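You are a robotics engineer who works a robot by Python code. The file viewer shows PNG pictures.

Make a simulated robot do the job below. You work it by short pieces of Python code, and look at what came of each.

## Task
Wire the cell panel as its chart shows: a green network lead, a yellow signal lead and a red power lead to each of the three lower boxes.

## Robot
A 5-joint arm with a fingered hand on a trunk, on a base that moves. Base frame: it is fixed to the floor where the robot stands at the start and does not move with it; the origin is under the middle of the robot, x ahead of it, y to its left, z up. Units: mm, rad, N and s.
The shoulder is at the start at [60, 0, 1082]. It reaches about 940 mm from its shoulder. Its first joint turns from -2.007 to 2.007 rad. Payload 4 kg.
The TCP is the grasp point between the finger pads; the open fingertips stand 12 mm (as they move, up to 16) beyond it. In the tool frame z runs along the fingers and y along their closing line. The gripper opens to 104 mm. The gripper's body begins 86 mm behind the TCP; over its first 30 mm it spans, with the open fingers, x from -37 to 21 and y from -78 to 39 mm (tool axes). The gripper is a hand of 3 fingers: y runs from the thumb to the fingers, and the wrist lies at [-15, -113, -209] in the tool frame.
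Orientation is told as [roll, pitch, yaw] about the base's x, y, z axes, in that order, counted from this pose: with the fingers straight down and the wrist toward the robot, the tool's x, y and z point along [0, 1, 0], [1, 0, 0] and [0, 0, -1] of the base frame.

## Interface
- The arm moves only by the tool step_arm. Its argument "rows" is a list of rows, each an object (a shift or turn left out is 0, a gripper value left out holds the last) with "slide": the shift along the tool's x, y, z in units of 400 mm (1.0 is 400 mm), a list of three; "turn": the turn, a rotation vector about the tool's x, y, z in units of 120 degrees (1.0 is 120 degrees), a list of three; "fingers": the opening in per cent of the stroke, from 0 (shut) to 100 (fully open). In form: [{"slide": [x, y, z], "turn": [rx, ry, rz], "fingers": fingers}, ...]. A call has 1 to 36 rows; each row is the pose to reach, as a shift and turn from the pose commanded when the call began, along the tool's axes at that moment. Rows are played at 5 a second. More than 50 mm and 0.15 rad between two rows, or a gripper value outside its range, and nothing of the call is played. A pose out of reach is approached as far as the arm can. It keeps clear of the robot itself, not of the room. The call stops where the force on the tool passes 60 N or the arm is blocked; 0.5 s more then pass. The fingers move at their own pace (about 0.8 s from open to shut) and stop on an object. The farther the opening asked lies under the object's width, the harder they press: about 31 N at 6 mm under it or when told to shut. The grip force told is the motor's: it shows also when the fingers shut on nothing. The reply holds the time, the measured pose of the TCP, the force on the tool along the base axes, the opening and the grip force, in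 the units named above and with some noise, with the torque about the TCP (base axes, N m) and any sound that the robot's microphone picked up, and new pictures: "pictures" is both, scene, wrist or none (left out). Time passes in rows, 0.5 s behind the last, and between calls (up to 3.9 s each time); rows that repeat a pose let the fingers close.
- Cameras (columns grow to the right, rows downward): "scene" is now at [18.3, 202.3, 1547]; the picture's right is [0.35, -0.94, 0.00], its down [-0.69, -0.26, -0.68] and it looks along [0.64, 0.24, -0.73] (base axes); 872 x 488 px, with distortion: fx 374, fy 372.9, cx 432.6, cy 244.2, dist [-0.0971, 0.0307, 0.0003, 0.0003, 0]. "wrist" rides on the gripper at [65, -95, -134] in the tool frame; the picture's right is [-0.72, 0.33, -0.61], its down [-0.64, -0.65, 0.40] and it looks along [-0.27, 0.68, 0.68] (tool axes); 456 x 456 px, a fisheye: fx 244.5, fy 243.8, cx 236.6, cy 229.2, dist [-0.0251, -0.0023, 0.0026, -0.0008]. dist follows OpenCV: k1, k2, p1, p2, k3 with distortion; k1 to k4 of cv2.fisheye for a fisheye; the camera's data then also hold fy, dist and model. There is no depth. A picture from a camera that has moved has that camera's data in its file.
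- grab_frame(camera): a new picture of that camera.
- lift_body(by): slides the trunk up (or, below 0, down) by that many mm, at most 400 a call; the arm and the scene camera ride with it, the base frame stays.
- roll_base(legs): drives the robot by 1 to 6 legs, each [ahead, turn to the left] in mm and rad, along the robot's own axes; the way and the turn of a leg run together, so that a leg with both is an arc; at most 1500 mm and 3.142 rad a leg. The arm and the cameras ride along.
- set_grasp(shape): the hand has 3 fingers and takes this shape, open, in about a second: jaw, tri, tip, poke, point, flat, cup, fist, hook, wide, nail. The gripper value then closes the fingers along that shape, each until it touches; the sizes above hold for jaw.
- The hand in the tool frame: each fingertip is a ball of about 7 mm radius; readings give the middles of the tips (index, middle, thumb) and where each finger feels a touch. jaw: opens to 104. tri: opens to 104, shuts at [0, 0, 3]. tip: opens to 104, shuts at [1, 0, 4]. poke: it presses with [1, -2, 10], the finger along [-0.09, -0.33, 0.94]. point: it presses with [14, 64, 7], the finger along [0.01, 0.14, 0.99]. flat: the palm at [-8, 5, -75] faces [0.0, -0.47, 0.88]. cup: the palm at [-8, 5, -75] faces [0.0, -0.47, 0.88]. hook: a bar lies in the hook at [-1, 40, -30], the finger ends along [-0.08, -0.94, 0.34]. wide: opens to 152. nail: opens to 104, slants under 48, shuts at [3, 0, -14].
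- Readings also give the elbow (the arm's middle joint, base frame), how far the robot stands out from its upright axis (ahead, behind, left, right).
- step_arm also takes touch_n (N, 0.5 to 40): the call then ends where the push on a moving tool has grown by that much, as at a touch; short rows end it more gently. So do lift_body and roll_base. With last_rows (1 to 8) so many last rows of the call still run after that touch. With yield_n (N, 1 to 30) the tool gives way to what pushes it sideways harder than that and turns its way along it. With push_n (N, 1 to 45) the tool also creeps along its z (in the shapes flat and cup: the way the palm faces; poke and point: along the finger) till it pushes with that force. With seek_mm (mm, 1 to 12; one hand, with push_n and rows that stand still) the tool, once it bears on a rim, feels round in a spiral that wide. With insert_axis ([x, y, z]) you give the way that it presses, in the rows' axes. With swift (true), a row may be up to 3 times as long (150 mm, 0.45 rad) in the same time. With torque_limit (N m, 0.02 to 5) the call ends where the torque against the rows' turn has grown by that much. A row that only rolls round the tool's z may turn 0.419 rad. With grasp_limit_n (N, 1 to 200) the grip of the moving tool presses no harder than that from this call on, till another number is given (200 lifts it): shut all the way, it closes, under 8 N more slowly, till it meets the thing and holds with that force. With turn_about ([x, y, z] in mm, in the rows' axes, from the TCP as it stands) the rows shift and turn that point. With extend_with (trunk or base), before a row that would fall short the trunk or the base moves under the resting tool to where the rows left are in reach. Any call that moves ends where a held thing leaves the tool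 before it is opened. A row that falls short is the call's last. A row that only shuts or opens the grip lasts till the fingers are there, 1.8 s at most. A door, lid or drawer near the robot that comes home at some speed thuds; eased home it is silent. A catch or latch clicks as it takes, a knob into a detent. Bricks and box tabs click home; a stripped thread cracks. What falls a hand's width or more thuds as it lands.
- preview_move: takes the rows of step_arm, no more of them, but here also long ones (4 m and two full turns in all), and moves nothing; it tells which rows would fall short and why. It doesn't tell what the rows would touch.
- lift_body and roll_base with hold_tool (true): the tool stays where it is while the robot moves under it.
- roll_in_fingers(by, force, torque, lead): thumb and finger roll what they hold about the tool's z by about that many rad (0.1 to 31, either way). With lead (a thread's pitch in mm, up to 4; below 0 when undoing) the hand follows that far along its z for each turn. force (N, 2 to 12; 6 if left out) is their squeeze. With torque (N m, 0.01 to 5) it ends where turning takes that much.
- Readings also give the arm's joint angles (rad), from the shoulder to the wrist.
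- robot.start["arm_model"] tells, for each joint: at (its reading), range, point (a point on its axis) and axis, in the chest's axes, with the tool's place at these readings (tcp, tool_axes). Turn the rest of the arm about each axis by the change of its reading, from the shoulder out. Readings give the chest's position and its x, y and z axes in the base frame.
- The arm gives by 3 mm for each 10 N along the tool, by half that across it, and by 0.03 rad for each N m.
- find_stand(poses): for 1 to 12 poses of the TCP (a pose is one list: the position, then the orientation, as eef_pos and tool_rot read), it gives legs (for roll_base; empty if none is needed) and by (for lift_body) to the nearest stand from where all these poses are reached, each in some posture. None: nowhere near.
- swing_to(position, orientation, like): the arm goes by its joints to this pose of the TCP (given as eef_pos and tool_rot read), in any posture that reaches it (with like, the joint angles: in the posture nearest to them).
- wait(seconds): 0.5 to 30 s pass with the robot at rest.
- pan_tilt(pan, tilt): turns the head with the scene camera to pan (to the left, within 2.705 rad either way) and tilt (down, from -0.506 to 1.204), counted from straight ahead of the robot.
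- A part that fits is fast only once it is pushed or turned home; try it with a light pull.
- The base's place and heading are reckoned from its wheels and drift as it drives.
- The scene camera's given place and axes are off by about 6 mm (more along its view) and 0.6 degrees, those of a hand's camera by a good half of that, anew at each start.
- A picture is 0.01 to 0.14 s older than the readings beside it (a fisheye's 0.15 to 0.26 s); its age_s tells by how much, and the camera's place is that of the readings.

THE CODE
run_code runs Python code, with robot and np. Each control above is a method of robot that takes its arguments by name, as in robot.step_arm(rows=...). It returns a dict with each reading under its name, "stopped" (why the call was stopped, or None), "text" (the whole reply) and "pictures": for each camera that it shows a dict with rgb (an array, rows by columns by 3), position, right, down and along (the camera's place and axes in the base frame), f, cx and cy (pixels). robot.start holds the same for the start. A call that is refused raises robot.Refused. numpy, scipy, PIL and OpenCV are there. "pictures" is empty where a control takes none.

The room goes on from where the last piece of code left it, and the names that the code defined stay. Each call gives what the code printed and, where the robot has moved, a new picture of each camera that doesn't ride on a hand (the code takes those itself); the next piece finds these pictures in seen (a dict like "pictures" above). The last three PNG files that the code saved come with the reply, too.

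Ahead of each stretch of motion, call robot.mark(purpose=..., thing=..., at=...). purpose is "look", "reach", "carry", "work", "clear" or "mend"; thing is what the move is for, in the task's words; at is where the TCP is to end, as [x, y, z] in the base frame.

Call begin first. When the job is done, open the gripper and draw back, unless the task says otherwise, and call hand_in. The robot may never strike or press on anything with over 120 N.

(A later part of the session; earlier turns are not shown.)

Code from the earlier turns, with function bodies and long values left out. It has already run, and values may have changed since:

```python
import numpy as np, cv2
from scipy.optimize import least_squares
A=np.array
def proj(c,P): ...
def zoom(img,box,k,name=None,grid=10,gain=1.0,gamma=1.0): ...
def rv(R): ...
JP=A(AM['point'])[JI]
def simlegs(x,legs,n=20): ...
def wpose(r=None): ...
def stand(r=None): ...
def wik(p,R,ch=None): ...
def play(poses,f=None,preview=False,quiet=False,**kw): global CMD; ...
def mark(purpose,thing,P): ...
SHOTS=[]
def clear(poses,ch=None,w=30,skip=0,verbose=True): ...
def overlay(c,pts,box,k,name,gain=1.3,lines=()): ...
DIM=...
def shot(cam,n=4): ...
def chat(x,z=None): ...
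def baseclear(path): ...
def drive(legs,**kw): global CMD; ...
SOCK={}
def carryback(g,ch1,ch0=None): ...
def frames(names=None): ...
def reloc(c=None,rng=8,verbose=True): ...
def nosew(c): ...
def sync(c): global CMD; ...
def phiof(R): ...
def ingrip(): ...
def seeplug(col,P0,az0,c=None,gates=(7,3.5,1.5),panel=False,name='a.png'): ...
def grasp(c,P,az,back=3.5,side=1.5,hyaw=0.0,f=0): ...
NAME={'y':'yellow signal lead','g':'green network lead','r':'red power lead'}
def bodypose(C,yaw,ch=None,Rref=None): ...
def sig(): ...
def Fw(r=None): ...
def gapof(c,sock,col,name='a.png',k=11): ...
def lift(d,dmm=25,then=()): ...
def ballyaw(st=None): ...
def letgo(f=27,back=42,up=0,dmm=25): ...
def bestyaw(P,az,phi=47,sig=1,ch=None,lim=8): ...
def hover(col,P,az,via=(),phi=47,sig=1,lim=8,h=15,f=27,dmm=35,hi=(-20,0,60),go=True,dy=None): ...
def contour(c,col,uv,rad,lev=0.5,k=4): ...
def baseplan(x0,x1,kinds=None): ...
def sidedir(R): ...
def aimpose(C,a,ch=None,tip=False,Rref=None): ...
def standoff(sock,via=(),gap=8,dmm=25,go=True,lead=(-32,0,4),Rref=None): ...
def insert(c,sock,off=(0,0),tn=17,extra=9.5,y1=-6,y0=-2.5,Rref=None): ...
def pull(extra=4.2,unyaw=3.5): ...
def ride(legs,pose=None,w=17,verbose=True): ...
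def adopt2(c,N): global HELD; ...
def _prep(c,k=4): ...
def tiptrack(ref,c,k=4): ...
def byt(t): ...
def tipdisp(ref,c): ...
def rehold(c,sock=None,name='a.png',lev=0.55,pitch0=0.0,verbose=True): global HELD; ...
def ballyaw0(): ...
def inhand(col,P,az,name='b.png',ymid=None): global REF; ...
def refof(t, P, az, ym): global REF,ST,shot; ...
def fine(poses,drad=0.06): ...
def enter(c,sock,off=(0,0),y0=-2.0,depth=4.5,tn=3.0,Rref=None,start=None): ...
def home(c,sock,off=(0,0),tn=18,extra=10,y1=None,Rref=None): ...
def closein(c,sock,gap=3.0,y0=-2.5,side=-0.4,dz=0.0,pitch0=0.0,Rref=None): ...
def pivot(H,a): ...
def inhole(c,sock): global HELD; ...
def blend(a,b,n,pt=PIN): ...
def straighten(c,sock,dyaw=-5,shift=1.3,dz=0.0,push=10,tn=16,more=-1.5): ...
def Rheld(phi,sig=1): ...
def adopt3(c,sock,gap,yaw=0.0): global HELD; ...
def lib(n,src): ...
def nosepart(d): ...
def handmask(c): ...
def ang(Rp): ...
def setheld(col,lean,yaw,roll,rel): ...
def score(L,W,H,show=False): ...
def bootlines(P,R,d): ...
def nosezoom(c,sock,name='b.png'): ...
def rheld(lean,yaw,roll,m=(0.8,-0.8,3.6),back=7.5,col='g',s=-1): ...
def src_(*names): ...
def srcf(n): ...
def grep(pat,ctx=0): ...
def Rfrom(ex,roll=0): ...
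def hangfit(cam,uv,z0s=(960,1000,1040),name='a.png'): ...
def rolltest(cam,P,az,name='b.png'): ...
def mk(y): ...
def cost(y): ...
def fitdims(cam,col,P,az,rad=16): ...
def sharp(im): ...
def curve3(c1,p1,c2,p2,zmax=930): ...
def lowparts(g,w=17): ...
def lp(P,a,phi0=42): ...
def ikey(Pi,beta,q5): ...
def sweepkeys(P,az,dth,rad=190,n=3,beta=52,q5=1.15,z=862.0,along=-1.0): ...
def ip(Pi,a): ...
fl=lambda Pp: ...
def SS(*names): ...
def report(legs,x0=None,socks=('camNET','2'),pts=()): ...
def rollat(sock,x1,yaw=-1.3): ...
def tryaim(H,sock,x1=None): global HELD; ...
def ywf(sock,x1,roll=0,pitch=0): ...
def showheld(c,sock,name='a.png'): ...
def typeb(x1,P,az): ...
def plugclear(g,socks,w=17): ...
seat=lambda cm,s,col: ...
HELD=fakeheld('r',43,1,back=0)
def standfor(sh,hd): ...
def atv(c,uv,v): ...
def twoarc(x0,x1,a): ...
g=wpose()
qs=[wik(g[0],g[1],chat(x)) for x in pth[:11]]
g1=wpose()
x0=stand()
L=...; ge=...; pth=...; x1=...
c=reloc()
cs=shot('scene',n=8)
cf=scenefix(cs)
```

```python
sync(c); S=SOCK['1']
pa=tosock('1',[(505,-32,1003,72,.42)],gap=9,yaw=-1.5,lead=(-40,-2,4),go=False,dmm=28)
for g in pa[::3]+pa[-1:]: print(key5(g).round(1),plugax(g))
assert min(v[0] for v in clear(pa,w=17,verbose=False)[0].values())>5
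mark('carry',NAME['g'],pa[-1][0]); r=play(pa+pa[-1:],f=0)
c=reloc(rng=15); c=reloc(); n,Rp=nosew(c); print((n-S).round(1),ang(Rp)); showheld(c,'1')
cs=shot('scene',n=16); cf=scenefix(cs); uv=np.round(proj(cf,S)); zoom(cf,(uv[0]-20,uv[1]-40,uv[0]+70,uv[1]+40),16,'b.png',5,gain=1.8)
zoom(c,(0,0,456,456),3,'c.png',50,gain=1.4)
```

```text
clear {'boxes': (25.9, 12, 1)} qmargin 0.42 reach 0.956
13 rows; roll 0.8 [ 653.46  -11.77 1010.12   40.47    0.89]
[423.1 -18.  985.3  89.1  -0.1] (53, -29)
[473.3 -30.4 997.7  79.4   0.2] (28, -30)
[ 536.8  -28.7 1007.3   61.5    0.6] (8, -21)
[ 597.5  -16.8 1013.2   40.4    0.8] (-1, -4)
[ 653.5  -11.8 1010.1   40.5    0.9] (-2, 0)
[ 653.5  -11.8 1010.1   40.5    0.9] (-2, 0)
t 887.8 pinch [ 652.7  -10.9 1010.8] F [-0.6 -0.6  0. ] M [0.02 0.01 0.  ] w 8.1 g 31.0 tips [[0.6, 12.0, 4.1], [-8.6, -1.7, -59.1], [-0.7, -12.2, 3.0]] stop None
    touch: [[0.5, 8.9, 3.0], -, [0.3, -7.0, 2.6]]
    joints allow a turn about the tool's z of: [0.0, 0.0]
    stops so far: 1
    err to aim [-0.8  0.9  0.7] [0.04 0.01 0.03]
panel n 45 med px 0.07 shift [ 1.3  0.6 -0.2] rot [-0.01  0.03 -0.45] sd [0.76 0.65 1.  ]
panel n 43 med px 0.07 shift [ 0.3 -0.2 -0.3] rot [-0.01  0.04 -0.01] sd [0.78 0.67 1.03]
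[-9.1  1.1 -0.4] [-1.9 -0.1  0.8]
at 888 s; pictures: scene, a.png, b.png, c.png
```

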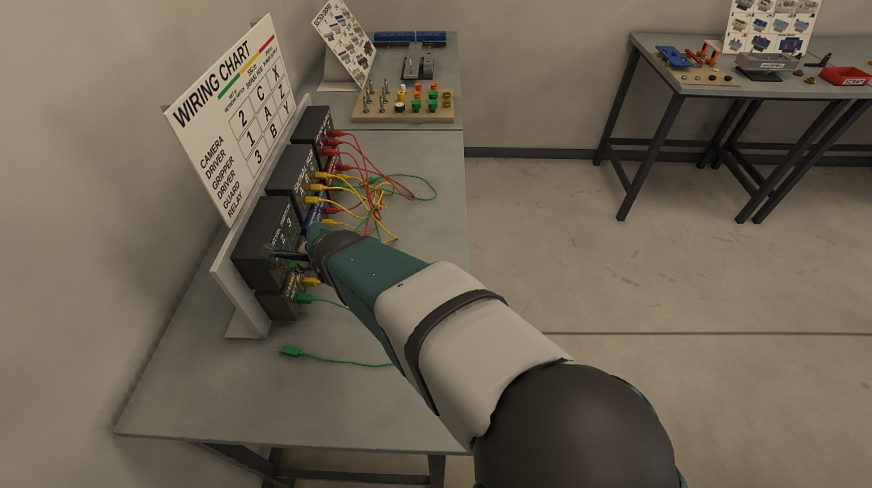

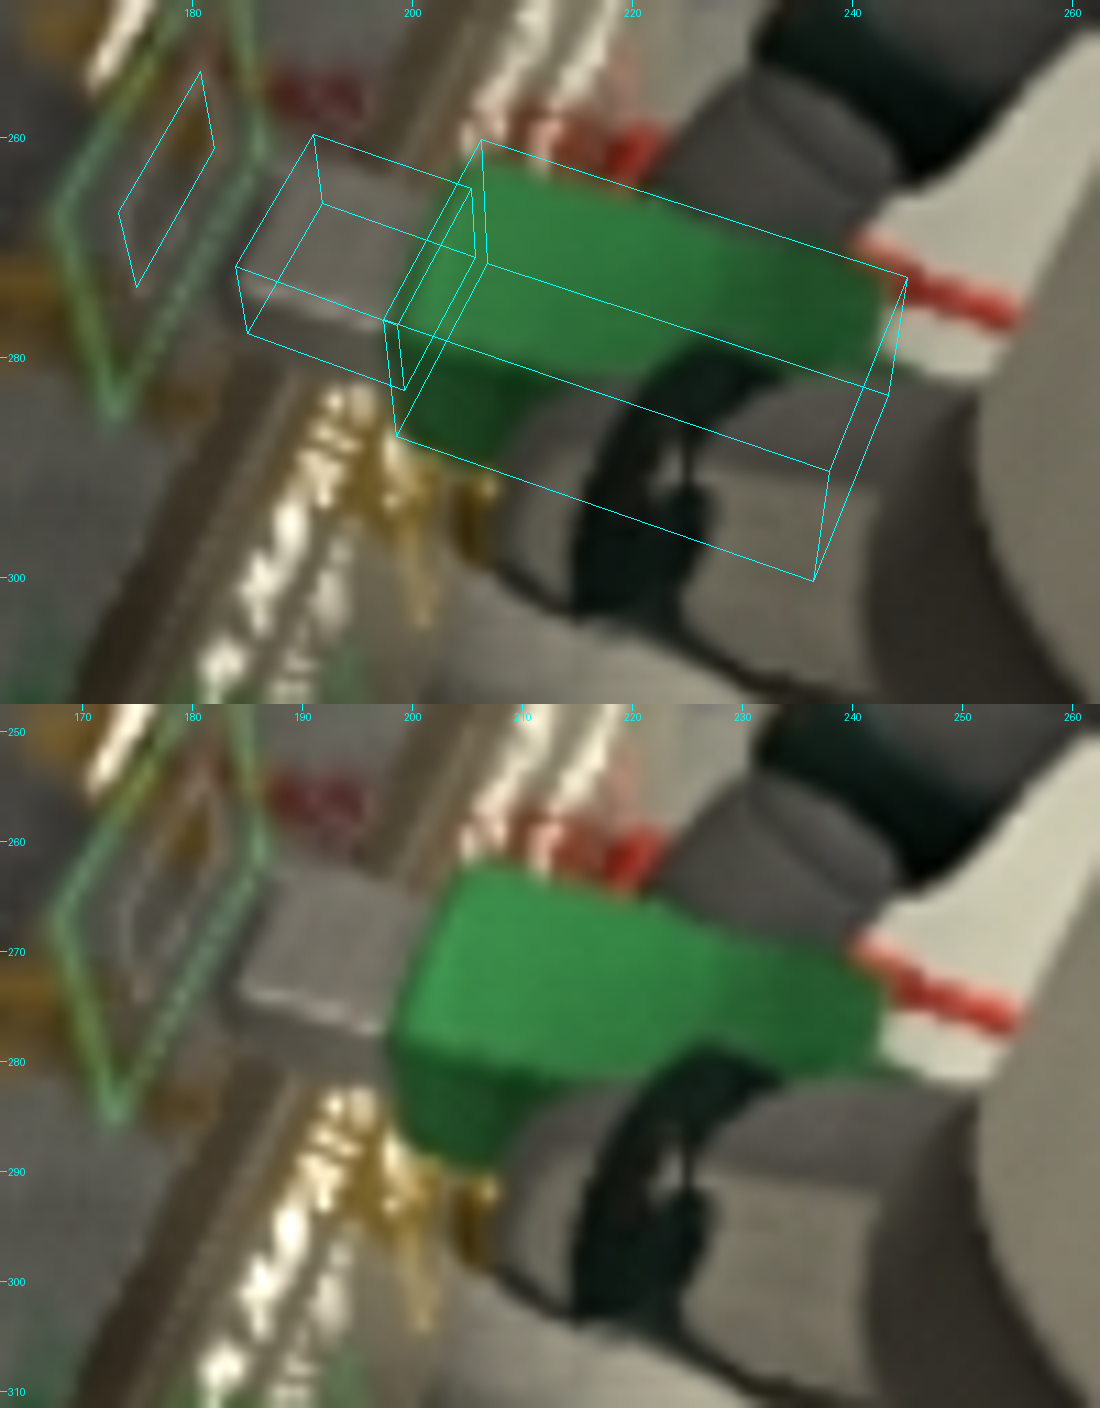

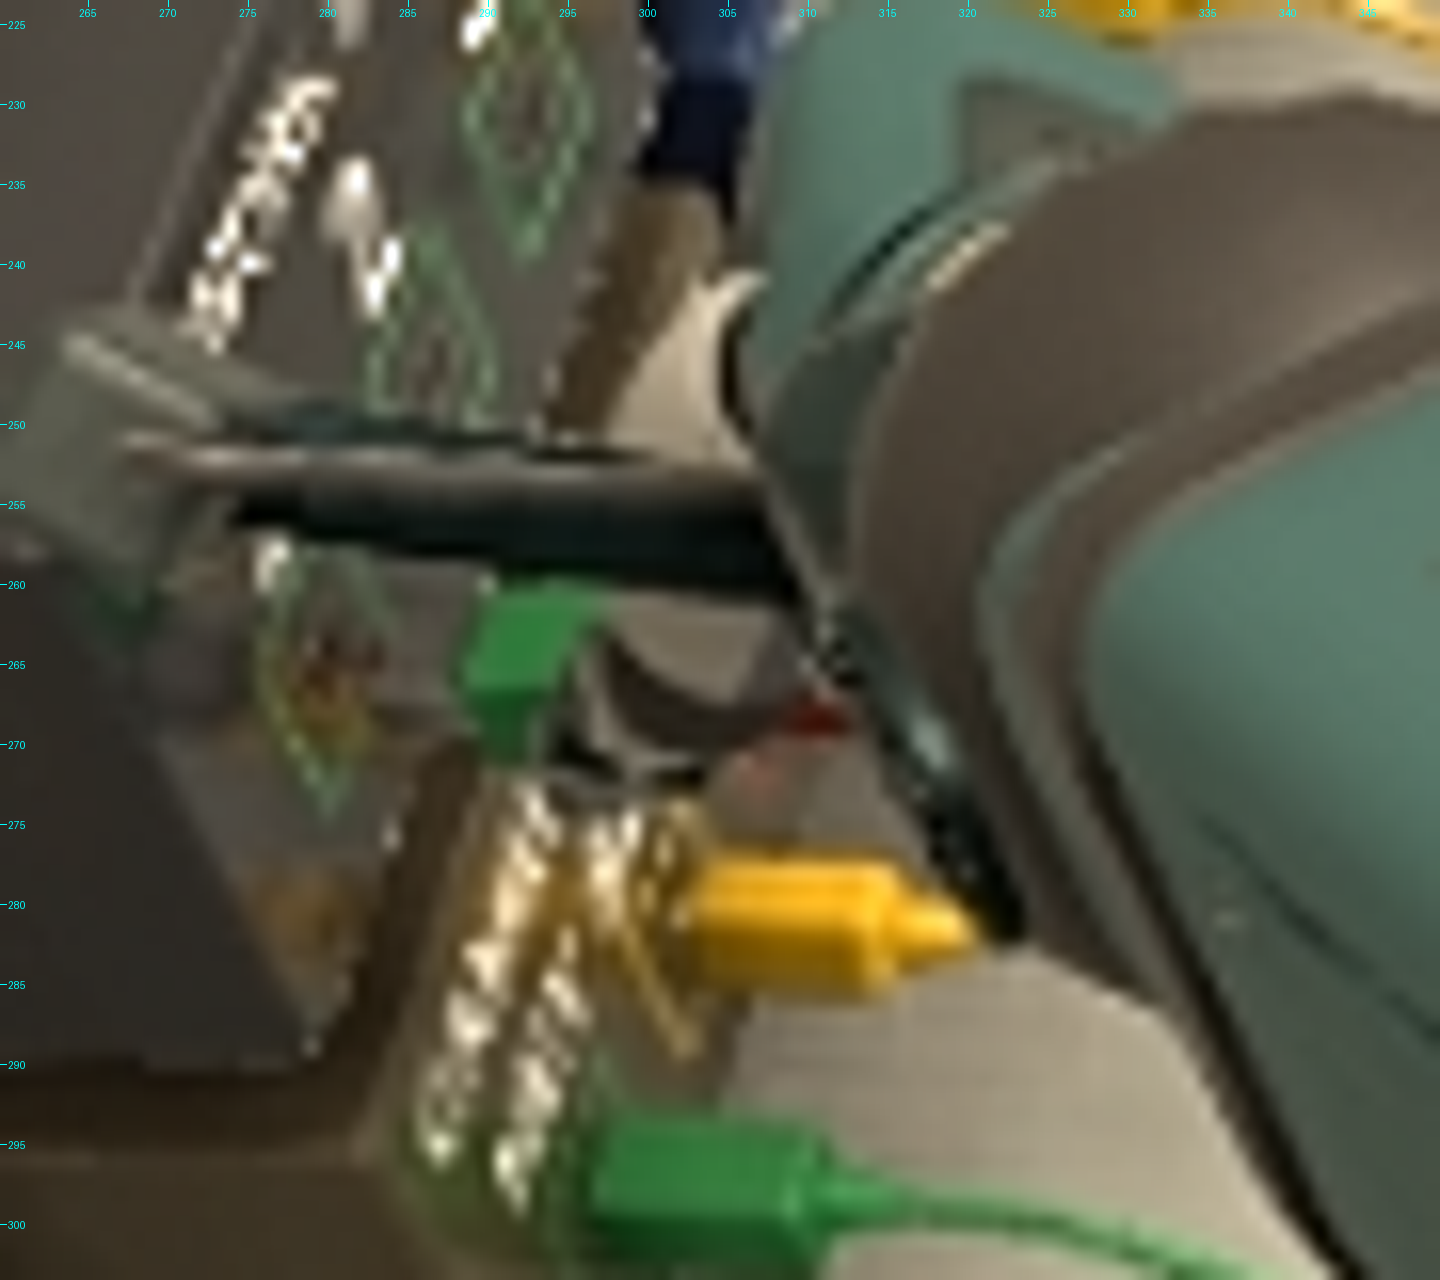

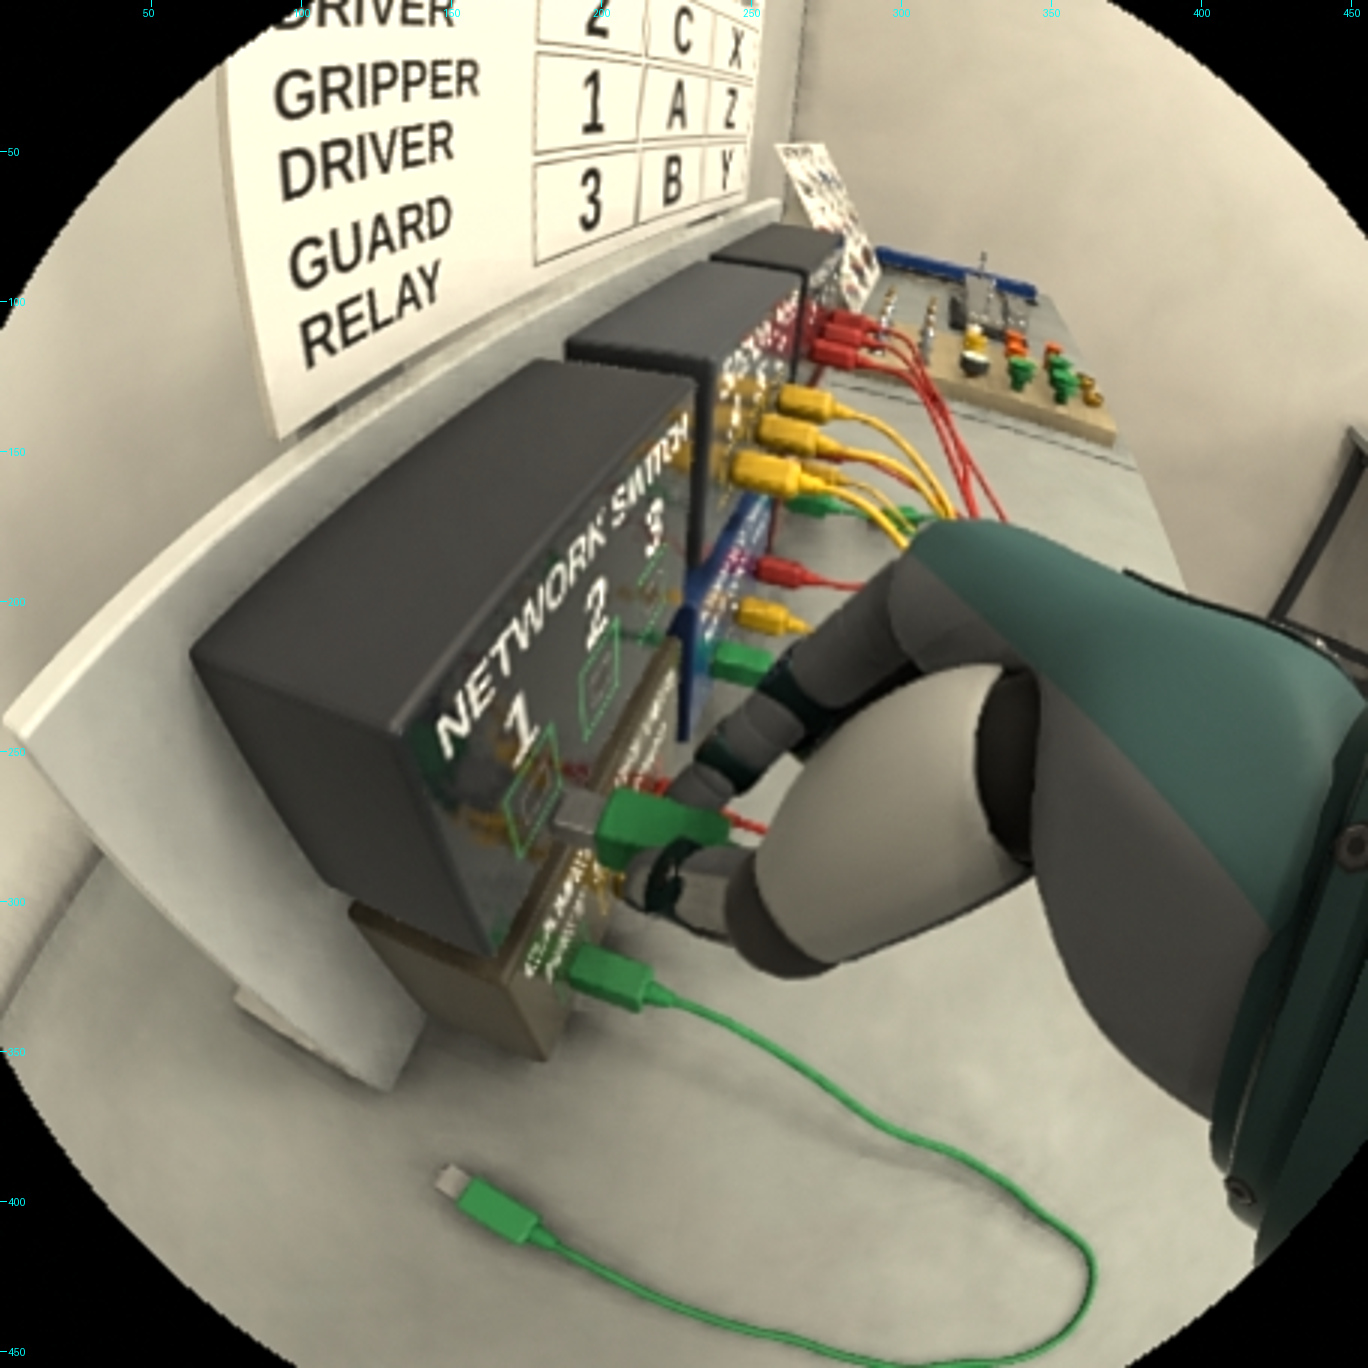

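```python
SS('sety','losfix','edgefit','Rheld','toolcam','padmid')
W=[s for s in SHOTS[-14:] if s['model']=='fisheye']; print([round(s['st']['clock'],1) for s in W])
cl=[s for s in W if abs(s['st']['clock']-884.0)<1.5][-1]; c0=[s for s in SHOTS[-30:] if s['model']=='fisheye' and abs(s['st']['clock']-855.6)<.5][-1]
for nm,s in (('table',c0),('clean',cl),('now',c)):
    print(nm); print(bodyfit(s,nose=True).round(2)); print(bodyfit(s,nose=False).round(2))
```

```text
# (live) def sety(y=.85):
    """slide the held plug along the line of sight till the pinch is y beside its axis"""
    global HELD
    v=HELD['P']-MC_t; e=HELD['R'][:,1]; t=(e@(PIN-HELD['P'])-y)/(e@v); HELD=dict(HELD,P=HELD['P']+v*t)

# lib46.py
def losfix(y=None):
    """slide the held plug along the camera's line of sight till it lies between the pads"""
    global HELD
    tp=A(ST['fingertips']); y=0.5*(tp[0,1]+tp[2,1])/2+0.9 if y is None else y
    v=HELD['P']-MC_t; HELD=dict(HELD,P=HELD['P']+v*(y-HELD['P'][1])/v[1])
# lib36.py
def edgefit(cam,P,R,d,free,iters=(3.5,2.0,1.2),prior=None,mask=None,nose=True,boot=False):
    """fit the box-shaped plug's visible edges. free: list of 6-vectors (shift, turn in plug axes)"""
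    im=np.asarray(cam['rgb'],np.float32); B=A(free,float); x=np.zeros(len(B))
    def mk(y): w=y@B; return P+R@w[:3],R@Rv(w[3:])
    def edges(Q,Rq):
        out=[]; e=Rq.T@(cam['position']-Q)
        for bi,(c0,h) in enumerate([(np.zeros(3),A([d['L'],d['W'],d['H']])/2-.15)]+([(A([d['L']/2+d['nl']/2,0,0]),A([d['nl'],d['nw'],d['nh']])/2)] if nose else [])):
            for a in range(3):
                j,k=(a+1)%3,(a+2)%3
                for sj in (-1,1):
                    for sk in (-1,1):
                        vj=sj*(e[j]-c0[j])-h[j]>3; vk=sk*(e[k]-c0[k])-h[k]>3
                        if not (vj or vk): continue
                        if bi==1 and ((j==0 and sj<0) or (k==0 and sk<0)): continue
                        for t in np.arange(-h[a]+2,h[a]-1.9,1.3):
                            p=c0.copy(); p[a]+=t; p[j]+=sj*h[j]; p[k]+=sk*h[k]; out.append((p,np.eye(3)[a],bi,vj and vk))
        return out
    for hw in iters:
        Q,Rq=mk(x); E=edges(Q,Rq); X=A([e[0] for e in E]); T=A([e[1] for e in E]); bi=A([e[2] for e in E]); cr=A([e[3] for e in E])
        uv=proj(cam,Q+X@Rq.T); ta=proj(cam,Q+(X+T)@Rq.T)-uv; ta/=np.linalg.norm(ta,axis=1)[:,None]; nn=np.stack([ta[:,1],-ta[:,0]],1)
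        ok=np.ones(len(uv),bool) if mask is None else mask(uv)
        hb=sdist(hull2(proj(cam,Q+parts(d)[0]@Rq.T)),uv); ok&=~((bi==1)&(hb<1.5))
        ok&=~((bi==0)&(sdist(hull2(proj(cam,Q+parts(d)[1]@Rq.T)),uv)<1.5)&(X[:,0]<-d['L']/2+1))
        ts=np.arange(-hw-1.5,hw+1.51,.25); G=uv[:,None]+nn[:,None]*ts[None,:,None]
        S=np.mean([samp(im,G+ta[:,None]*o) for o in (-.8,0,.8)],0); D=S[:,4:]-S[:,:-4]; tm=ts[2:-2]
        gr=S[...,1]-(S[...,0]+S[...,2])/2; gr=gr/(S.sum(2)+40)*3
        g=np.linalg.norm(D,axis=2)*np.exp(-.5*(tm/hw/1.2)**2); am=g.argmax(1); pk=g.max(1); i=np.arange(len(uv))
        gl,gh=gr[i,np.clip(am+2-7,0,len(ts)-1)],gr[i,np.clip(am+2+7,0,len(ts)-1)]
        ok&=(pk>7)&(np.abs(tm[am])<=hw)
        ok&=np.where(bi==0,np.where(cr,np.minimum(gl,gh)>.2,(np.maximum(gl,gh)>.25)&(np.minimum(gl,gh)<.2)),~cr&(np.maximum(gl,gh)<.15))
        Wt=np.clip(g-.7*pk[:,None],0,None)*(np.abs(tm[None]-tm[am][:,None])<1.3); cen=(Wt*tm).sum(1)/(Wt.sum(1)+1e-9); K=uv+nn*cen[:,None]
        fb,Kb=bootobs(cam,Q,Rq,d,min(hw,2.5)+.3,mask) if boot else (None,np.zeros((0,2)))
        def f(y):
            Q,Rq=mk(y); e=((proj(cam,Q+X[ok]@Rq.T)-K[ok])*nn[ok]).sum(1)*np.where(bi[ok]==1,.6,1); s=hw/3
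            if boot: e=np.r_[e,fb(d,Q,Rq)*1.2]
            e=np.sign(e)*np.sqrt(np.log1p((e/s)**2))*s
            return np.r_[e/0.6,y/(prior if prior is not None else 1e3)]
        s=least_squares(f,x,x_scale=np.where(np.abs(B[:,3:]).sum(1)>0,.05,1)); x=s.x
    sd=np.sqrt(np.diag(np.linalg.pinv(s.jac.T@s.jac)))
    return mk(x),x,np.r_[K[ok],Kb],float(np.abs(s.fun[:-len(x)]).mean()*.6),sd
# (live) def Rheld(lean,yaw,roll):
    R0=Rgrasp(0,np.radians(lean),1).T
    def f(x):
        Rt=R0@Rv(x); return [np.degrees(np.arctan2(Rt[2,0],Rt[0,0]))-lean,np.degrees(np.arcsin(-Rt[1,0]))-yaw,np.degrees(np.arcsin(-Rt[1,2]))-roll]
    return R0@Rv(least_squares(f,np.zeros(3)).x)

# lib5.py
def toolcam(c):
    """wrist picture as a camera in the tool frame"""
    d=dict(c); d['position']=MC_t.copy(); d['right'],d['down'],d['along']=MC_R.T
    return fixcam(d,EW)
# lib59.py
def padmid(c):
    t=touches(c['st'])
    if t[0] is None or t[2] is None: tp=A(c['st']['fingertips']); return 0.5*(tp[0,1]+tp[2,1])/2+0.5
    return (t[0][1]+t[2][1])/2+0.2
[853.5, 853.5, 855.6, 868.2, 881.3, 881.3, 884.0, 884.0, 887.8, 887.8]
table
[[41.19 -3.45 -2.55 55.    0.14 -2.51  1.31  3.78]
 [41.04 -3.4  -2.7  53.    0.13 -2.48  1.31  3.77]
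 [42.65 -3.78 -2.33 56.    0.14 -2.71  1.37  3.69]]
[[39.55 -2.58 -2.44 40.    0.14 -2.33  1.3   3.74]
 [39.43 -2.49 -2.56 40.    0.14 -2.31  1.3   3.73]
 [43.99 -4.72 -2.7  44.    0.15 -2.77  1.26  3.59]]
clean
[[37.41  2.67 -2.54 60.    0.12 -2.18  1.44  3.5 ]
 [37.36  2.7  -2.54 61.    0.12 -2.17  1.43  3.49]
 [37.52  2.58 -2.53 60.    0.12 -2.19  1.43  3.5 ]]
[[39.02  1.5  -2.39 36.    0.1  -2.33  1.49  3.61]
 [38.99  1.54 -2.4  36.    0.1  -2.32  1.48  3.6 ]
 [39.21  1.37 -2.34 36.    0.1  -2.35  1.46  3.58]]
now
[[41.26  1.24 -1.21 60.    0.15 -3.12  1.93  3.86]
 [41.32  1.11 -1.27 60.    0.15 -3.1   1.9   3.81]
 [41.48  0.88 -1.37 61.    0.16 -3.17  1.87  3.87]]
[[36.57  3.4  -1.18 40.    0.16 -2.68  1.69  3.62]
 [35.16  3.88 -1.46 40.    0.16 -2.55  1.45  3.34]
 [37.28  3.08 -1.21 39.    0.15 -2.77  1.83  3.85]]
at 888 s; pictures: none, as the robot has not moved
```

```python
placeg(c,'1',(36.2,4.3,-.2)); x0=stand(); print(ywf('1',x0)); g=c['tool']; d=DIM['g']; nt=HELD['P']+HELD['R'][:,0]*(d['L']/2+d['nl'])
for L,t in ((-45,-45/760),(-50,-50/760),(-50,-50/700),(-50,-50/660),(-55,-55/680)):
    x1=simlegs(x0,[[L,t]])[-1]; ge=carryback(g,chat(x0),chat(x1)); print(L,round(t,3),'ywf',ywf('1',x1),'nose',(ge[0]+ge[1]@nt-S).round(1),ang(ge[1]@HELD['R']))
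```

```text
lean 36.2 yaw 4.3 roll -0.2 pinch rel [-2.4  1.   2.6] n 64 e 0.180
NOSE [-8.55  3.48  0.65] [2.5 0.1 0.8]
3.4
-45 -0.059 ywf -0.0 nose [-8.8  4.9  0.6] [-0.9  0.1  0.8]
-50 -0.066 ywf -0.4 nose [-8.8  5.1  0.6] [-1.2  0.1  0.8]
-50 -0.071 ywf -0.4 nose [-12.3   2.7   0.6] [-1.6  0.1  0.8]
-50 -0.076 ywf -0.4 nose [-15.    0.8   0.6] [-1.8  0.1  0.8]
-55 -0.081 ywf -0.8 nose [-14.1   1.6   0.6] [-2.1  0.1  0.8]
at 888 s; pictures: a.png
```

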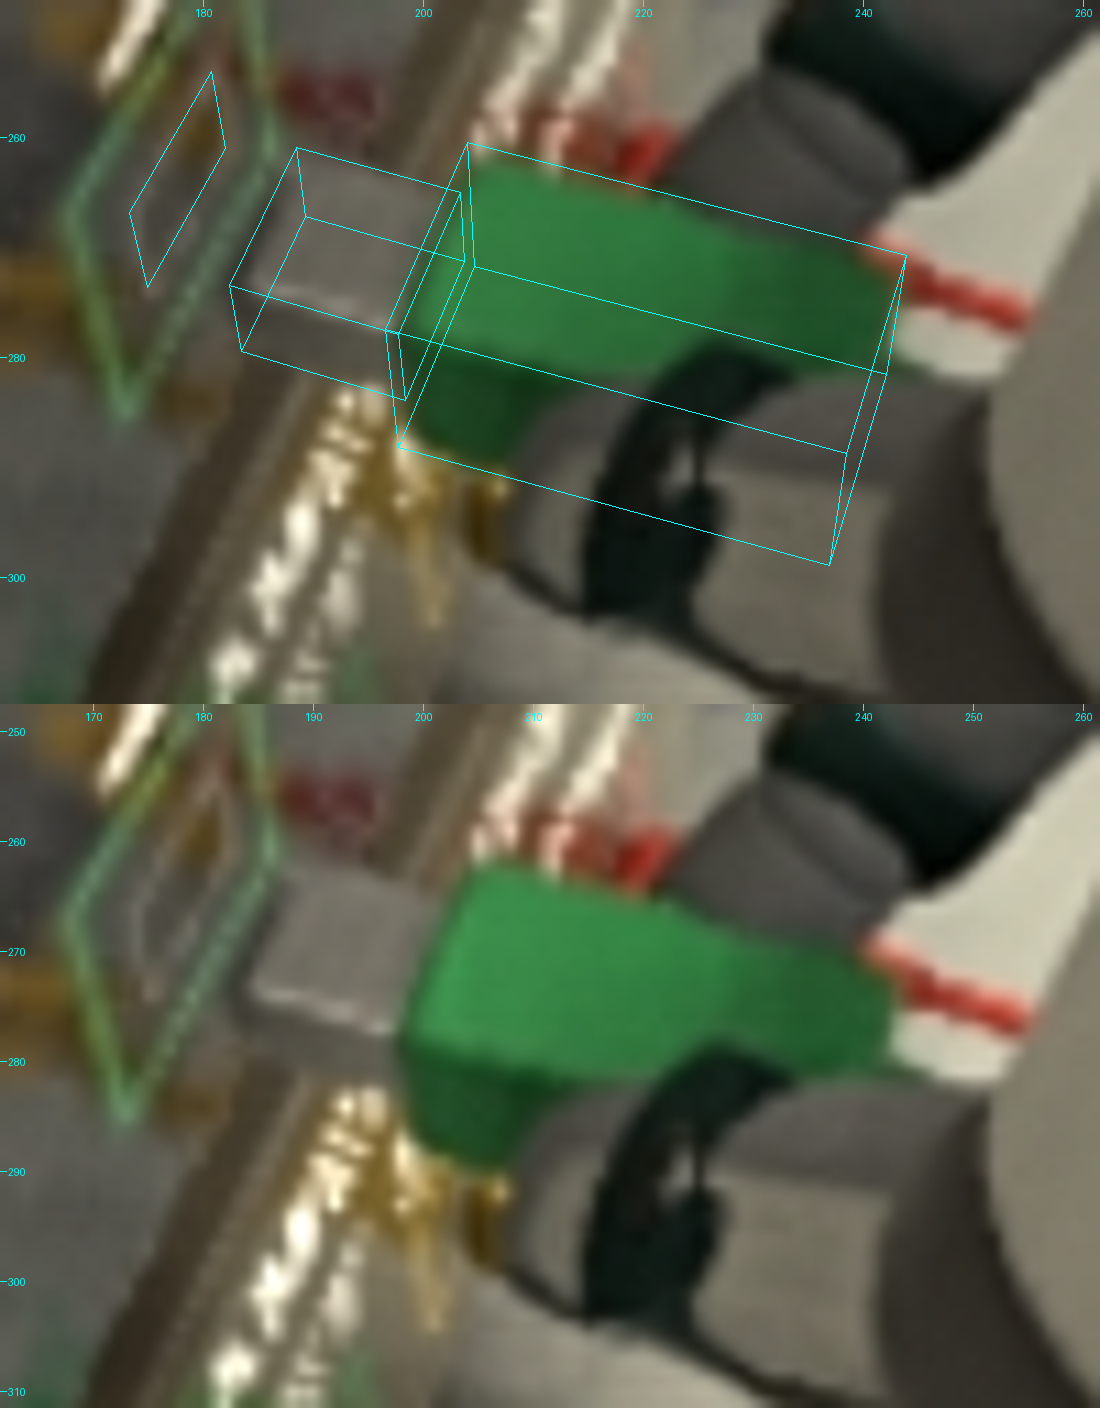

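```python
r=drive([[-50,-.074]]); c=reloc(rng=15); c=reloc(); print(ywf('1',stand())); placeg(c,'1',(36.2,4.3,-.2))
```

```text
t 888.7 pinch [ 648.8   -9.4 1011.1] F [-0.4 -0.2 -0.2] M [-0.06 -0.06  0.03] w 8.1 g 30.8 tips [[0.6, 12.0, 4.1], [-8.6, -1.7, -59.1], [-0.7, -12.2, 3.0]] stop None
    touch: [[1.7, 9.0, 4.0], -, [0.0, -6.7, 2.8]]
    stops so far: 1
stand [270.804 619.139  -2.541] wanted [272.679 618.759  -2.542]
panel n 35 med px 0.08 shift [-0.1  0.6 -0.5] rot [0.01 0.03 0.05] sd [0.86 0.89 1.31]
panel n 37 med px 0.07 shift [-0.2  0.5  0.7] rot [ 0.01  0.04 -0.01] sd [0.85 0.85 1.25]
-0.3
lean 36.2 yaw 4.3 roll -0.2 pinch rel [-2.2  1.   2.5] n 61 e 0.166
NOSE [-12.59   3.42   1.53] [-1.6  0.2  0.8]
at 889 s; pictures: scene, a.png
```

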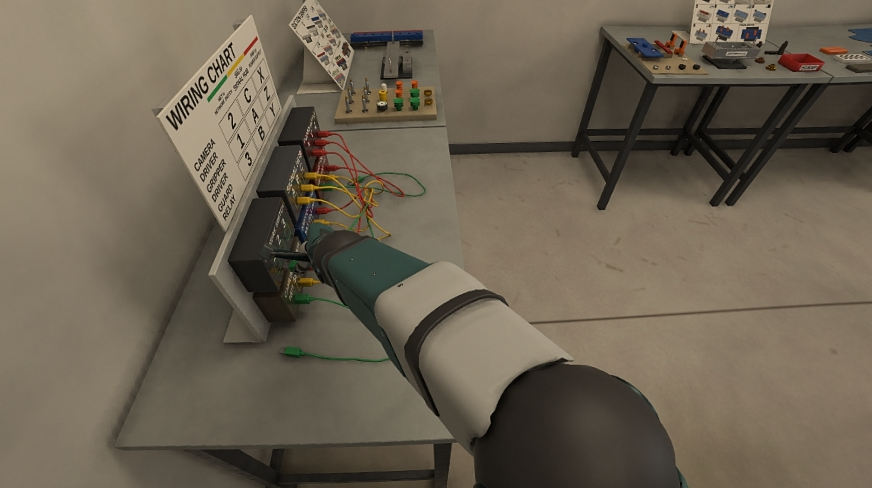

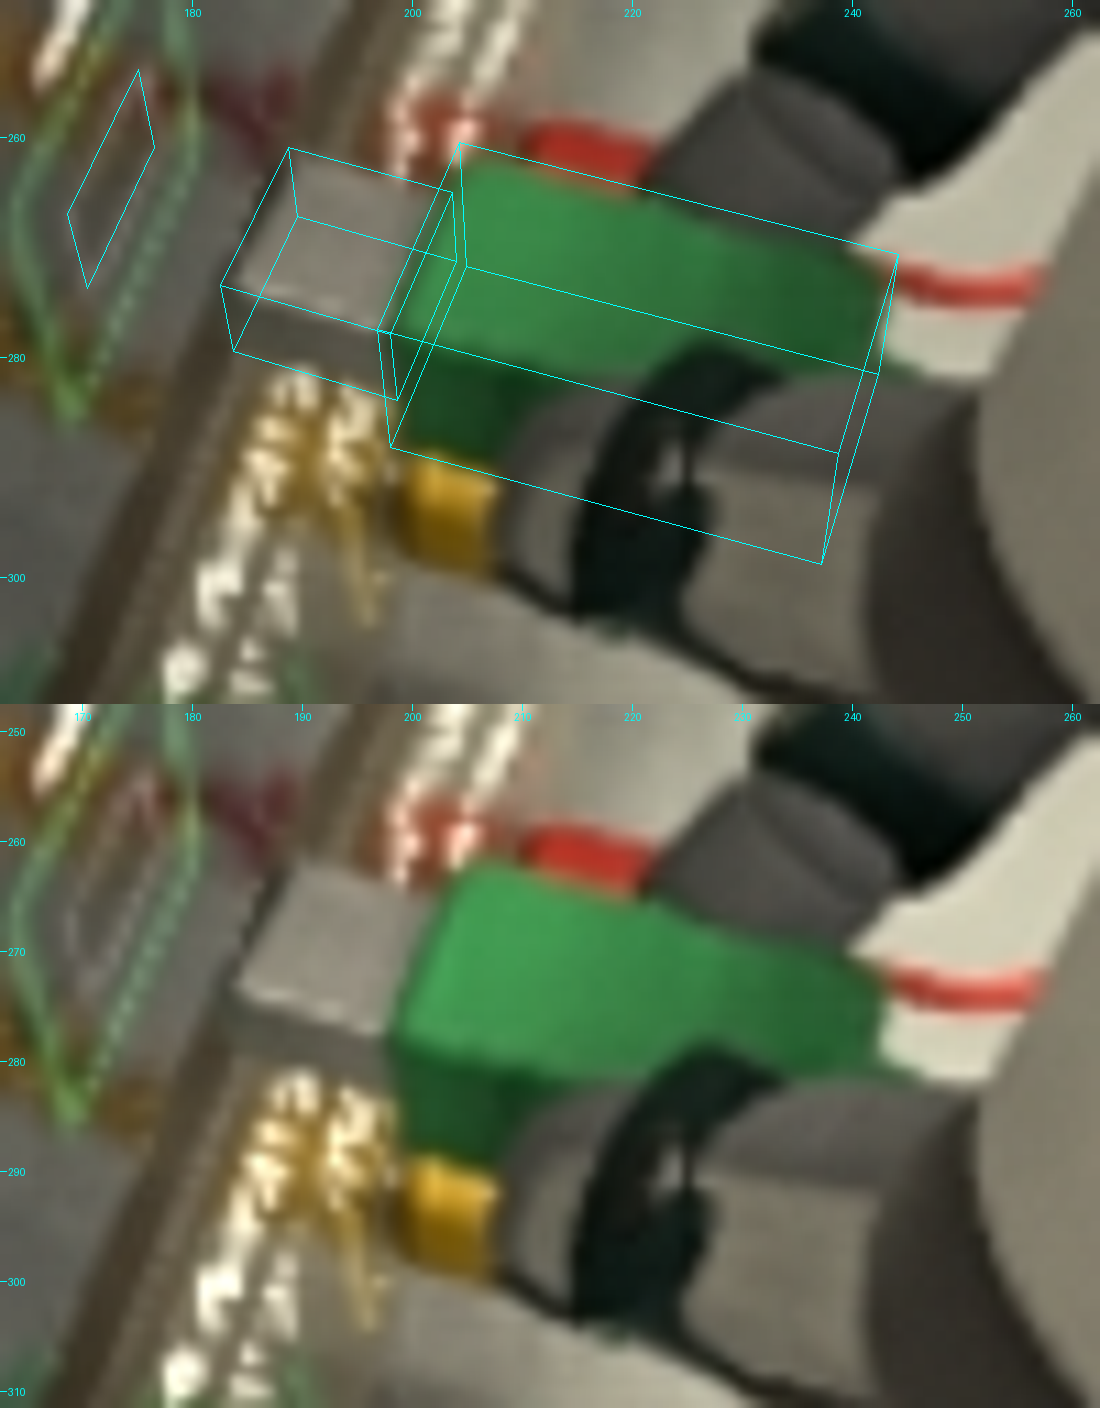

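```python
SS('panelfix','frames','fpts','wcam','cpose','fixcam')
cw=shot('wrist',n=24); cw=reloc(cw)
overlay(cw['fix'],[],(60,120,300,370),6,'a.png',gain=1.7,lines=frames(list(SOCK)))
print({k:v.round(2) for k,v in SOCK.items()})
```

```text
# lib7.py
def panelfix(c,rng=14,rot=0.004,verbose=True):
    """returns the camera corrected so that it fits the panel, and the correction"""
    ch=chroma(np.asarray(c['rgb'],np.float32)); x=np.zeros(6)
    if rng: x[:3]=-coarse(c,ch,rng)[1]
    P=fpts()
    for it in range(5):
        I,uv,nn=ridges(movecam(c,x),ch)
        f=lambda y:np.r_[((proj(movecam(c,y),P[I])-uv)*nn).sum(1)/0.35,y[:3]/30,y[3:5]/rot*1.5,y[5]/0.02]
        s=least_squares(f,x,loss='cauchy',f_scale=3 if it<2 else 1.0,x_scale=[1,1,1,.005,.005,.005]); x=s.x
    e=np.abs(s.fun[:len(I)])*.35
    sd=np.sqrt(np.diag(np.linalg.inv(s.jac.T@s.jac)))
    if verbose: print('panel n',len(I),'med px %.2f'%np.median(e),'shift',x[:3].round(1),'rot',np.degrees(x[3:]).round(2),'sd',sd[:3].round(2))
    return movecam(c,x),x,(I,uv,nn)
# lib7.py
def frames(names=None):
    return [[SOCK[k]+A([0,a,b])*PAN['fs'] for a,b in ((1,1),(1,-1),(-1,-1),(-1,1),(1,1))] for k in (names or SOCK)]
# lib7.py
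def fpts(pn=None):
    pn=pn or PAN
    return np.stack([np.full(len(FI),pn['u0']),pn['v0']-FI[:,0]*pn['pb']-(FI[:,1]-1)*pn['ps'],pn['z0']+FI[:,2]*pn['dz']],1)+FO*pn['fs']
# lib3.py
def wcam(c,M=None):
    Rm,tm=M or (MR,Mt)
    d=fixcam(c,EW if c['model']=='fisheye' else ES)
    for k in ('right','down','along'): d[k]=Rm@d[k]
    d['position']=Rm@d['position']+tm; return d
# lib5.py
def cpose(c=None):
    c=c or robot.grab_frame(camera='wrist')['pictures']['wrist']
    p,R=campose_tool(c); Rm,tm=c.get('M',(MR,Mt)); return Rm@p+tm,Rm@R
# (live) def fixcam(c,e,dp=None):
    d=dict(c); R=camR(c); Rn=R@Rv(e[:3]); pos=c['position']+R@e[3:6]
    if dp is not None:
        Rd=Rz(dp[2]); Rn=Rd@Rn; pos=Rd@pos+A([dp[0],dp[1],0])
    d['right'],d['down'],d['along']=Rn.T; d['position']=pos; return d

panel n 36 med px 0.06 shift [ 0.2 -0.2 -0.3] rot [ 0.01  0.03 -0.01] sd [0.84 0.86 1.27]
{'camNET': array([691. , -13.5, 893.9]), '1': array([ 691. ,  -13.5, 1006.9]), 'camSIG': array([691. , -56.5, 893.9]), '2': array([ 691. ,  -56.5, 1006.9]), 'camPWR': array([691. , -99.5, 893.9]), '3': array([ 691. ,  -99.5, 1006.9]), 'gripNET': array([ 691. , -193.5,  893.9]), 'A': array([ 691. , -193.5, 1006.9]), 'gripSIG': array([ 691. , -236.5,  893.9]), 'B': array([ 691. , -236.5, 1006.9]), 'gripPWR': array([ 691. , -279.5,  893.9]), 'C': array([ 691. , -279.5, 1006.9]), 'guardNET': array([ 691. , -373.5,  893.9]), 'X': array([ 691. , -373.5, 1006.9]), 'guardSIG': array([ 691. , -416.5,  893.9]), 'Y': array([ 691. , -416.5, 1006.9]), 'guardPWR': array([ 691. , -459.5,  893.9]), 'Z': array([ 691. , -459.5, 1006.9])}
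at 889 s; pictures: a.png
```

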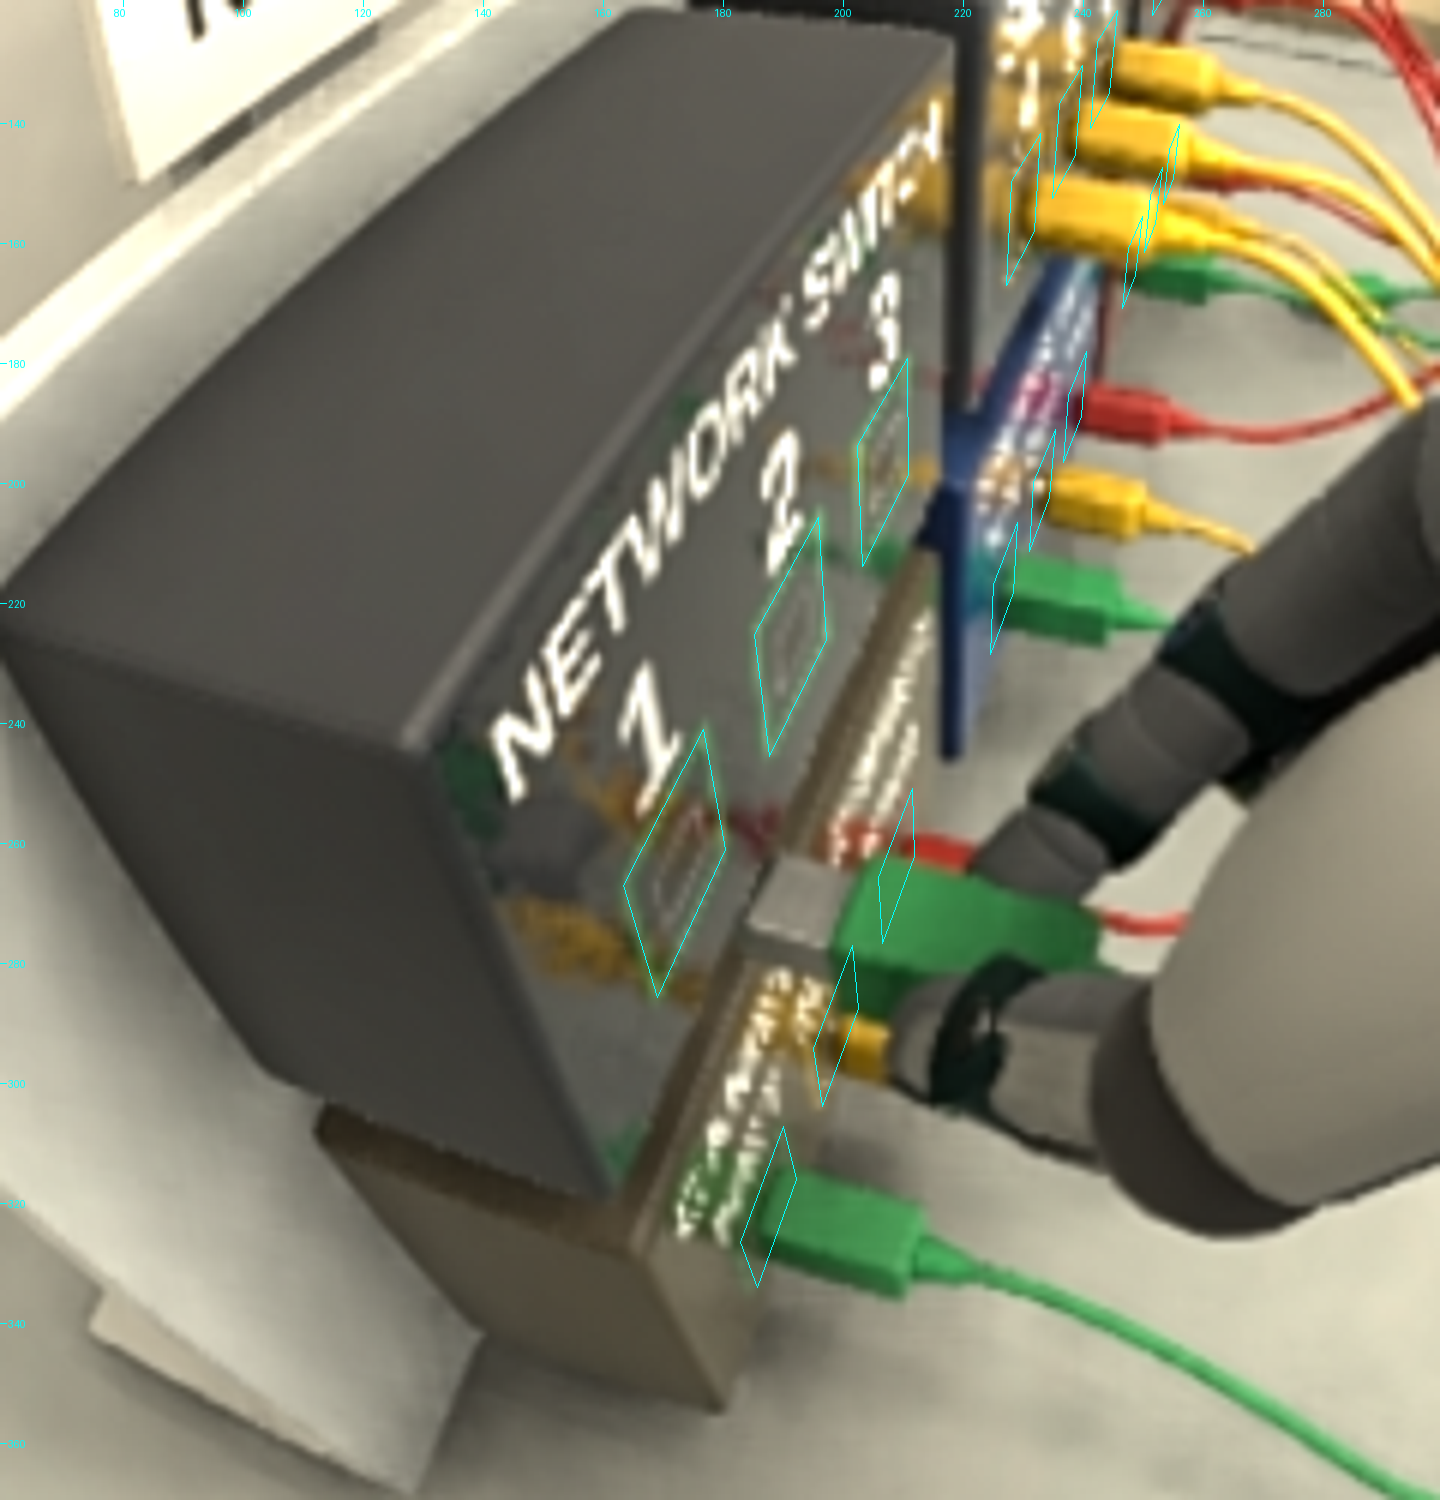

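```python
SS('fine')
c=cw; placeg(c,'1',(36.2,4.3,-.2)); sync(c); n0=nosew(c)[0]-S
poses=fine([aim2(S+n0*A([1-t,(1-t)**2,(1-t)**2])+A([-3.0,0,0])*t,-1.6+1.1*t,0)[:2] for t in (.25,.6,.87,1)])
mark('carry',NAME['g'],poses[-1][0]); r=play(poses+poses[-1:])
c=reloc(verbose=False); c=reloc(shot('wrist',n=16)); placeg(c,'1',(36.2,4.3,-.2))
a=np.round(proj(c['fix'],S)); zoom(c,(a[0]-18,a[1]-24,a[0]+30,a[1]+24),22,'b.png',5,gain=2.4)
```

```text
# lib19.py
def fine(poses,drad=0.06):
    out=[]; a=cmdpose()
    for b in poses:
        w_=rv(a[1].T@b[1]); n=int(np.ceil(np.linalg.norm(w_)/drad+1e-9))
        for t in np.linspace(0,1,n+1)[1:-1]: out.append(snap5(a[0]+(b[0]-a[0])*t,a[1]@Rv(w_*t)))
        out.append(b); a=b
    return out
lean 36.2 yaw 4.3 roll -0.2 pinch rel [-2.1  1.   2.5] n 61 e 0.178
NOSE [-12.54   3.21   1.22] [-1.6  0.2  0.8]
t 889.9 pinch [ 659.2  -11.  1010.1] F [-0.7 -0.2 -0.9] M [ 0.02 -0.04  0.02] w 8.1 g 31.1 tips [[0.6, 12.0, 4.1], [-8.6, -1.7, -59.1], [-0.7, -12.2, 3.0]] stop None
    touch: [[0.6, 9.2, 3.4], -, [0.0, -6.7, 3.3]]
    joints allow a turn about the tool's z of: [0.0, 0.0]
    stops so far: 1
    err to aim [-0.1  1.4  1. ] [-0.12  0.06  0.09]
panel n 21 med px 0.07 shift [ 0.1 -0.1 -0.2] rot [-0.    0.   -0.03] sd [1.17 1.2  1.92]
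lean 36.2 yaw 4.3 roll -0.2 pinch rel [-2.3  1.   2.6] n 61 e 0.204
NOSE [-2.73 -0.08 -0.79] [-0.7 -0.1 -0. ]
at 890 s; pictures: scene, a.png, b.png
```

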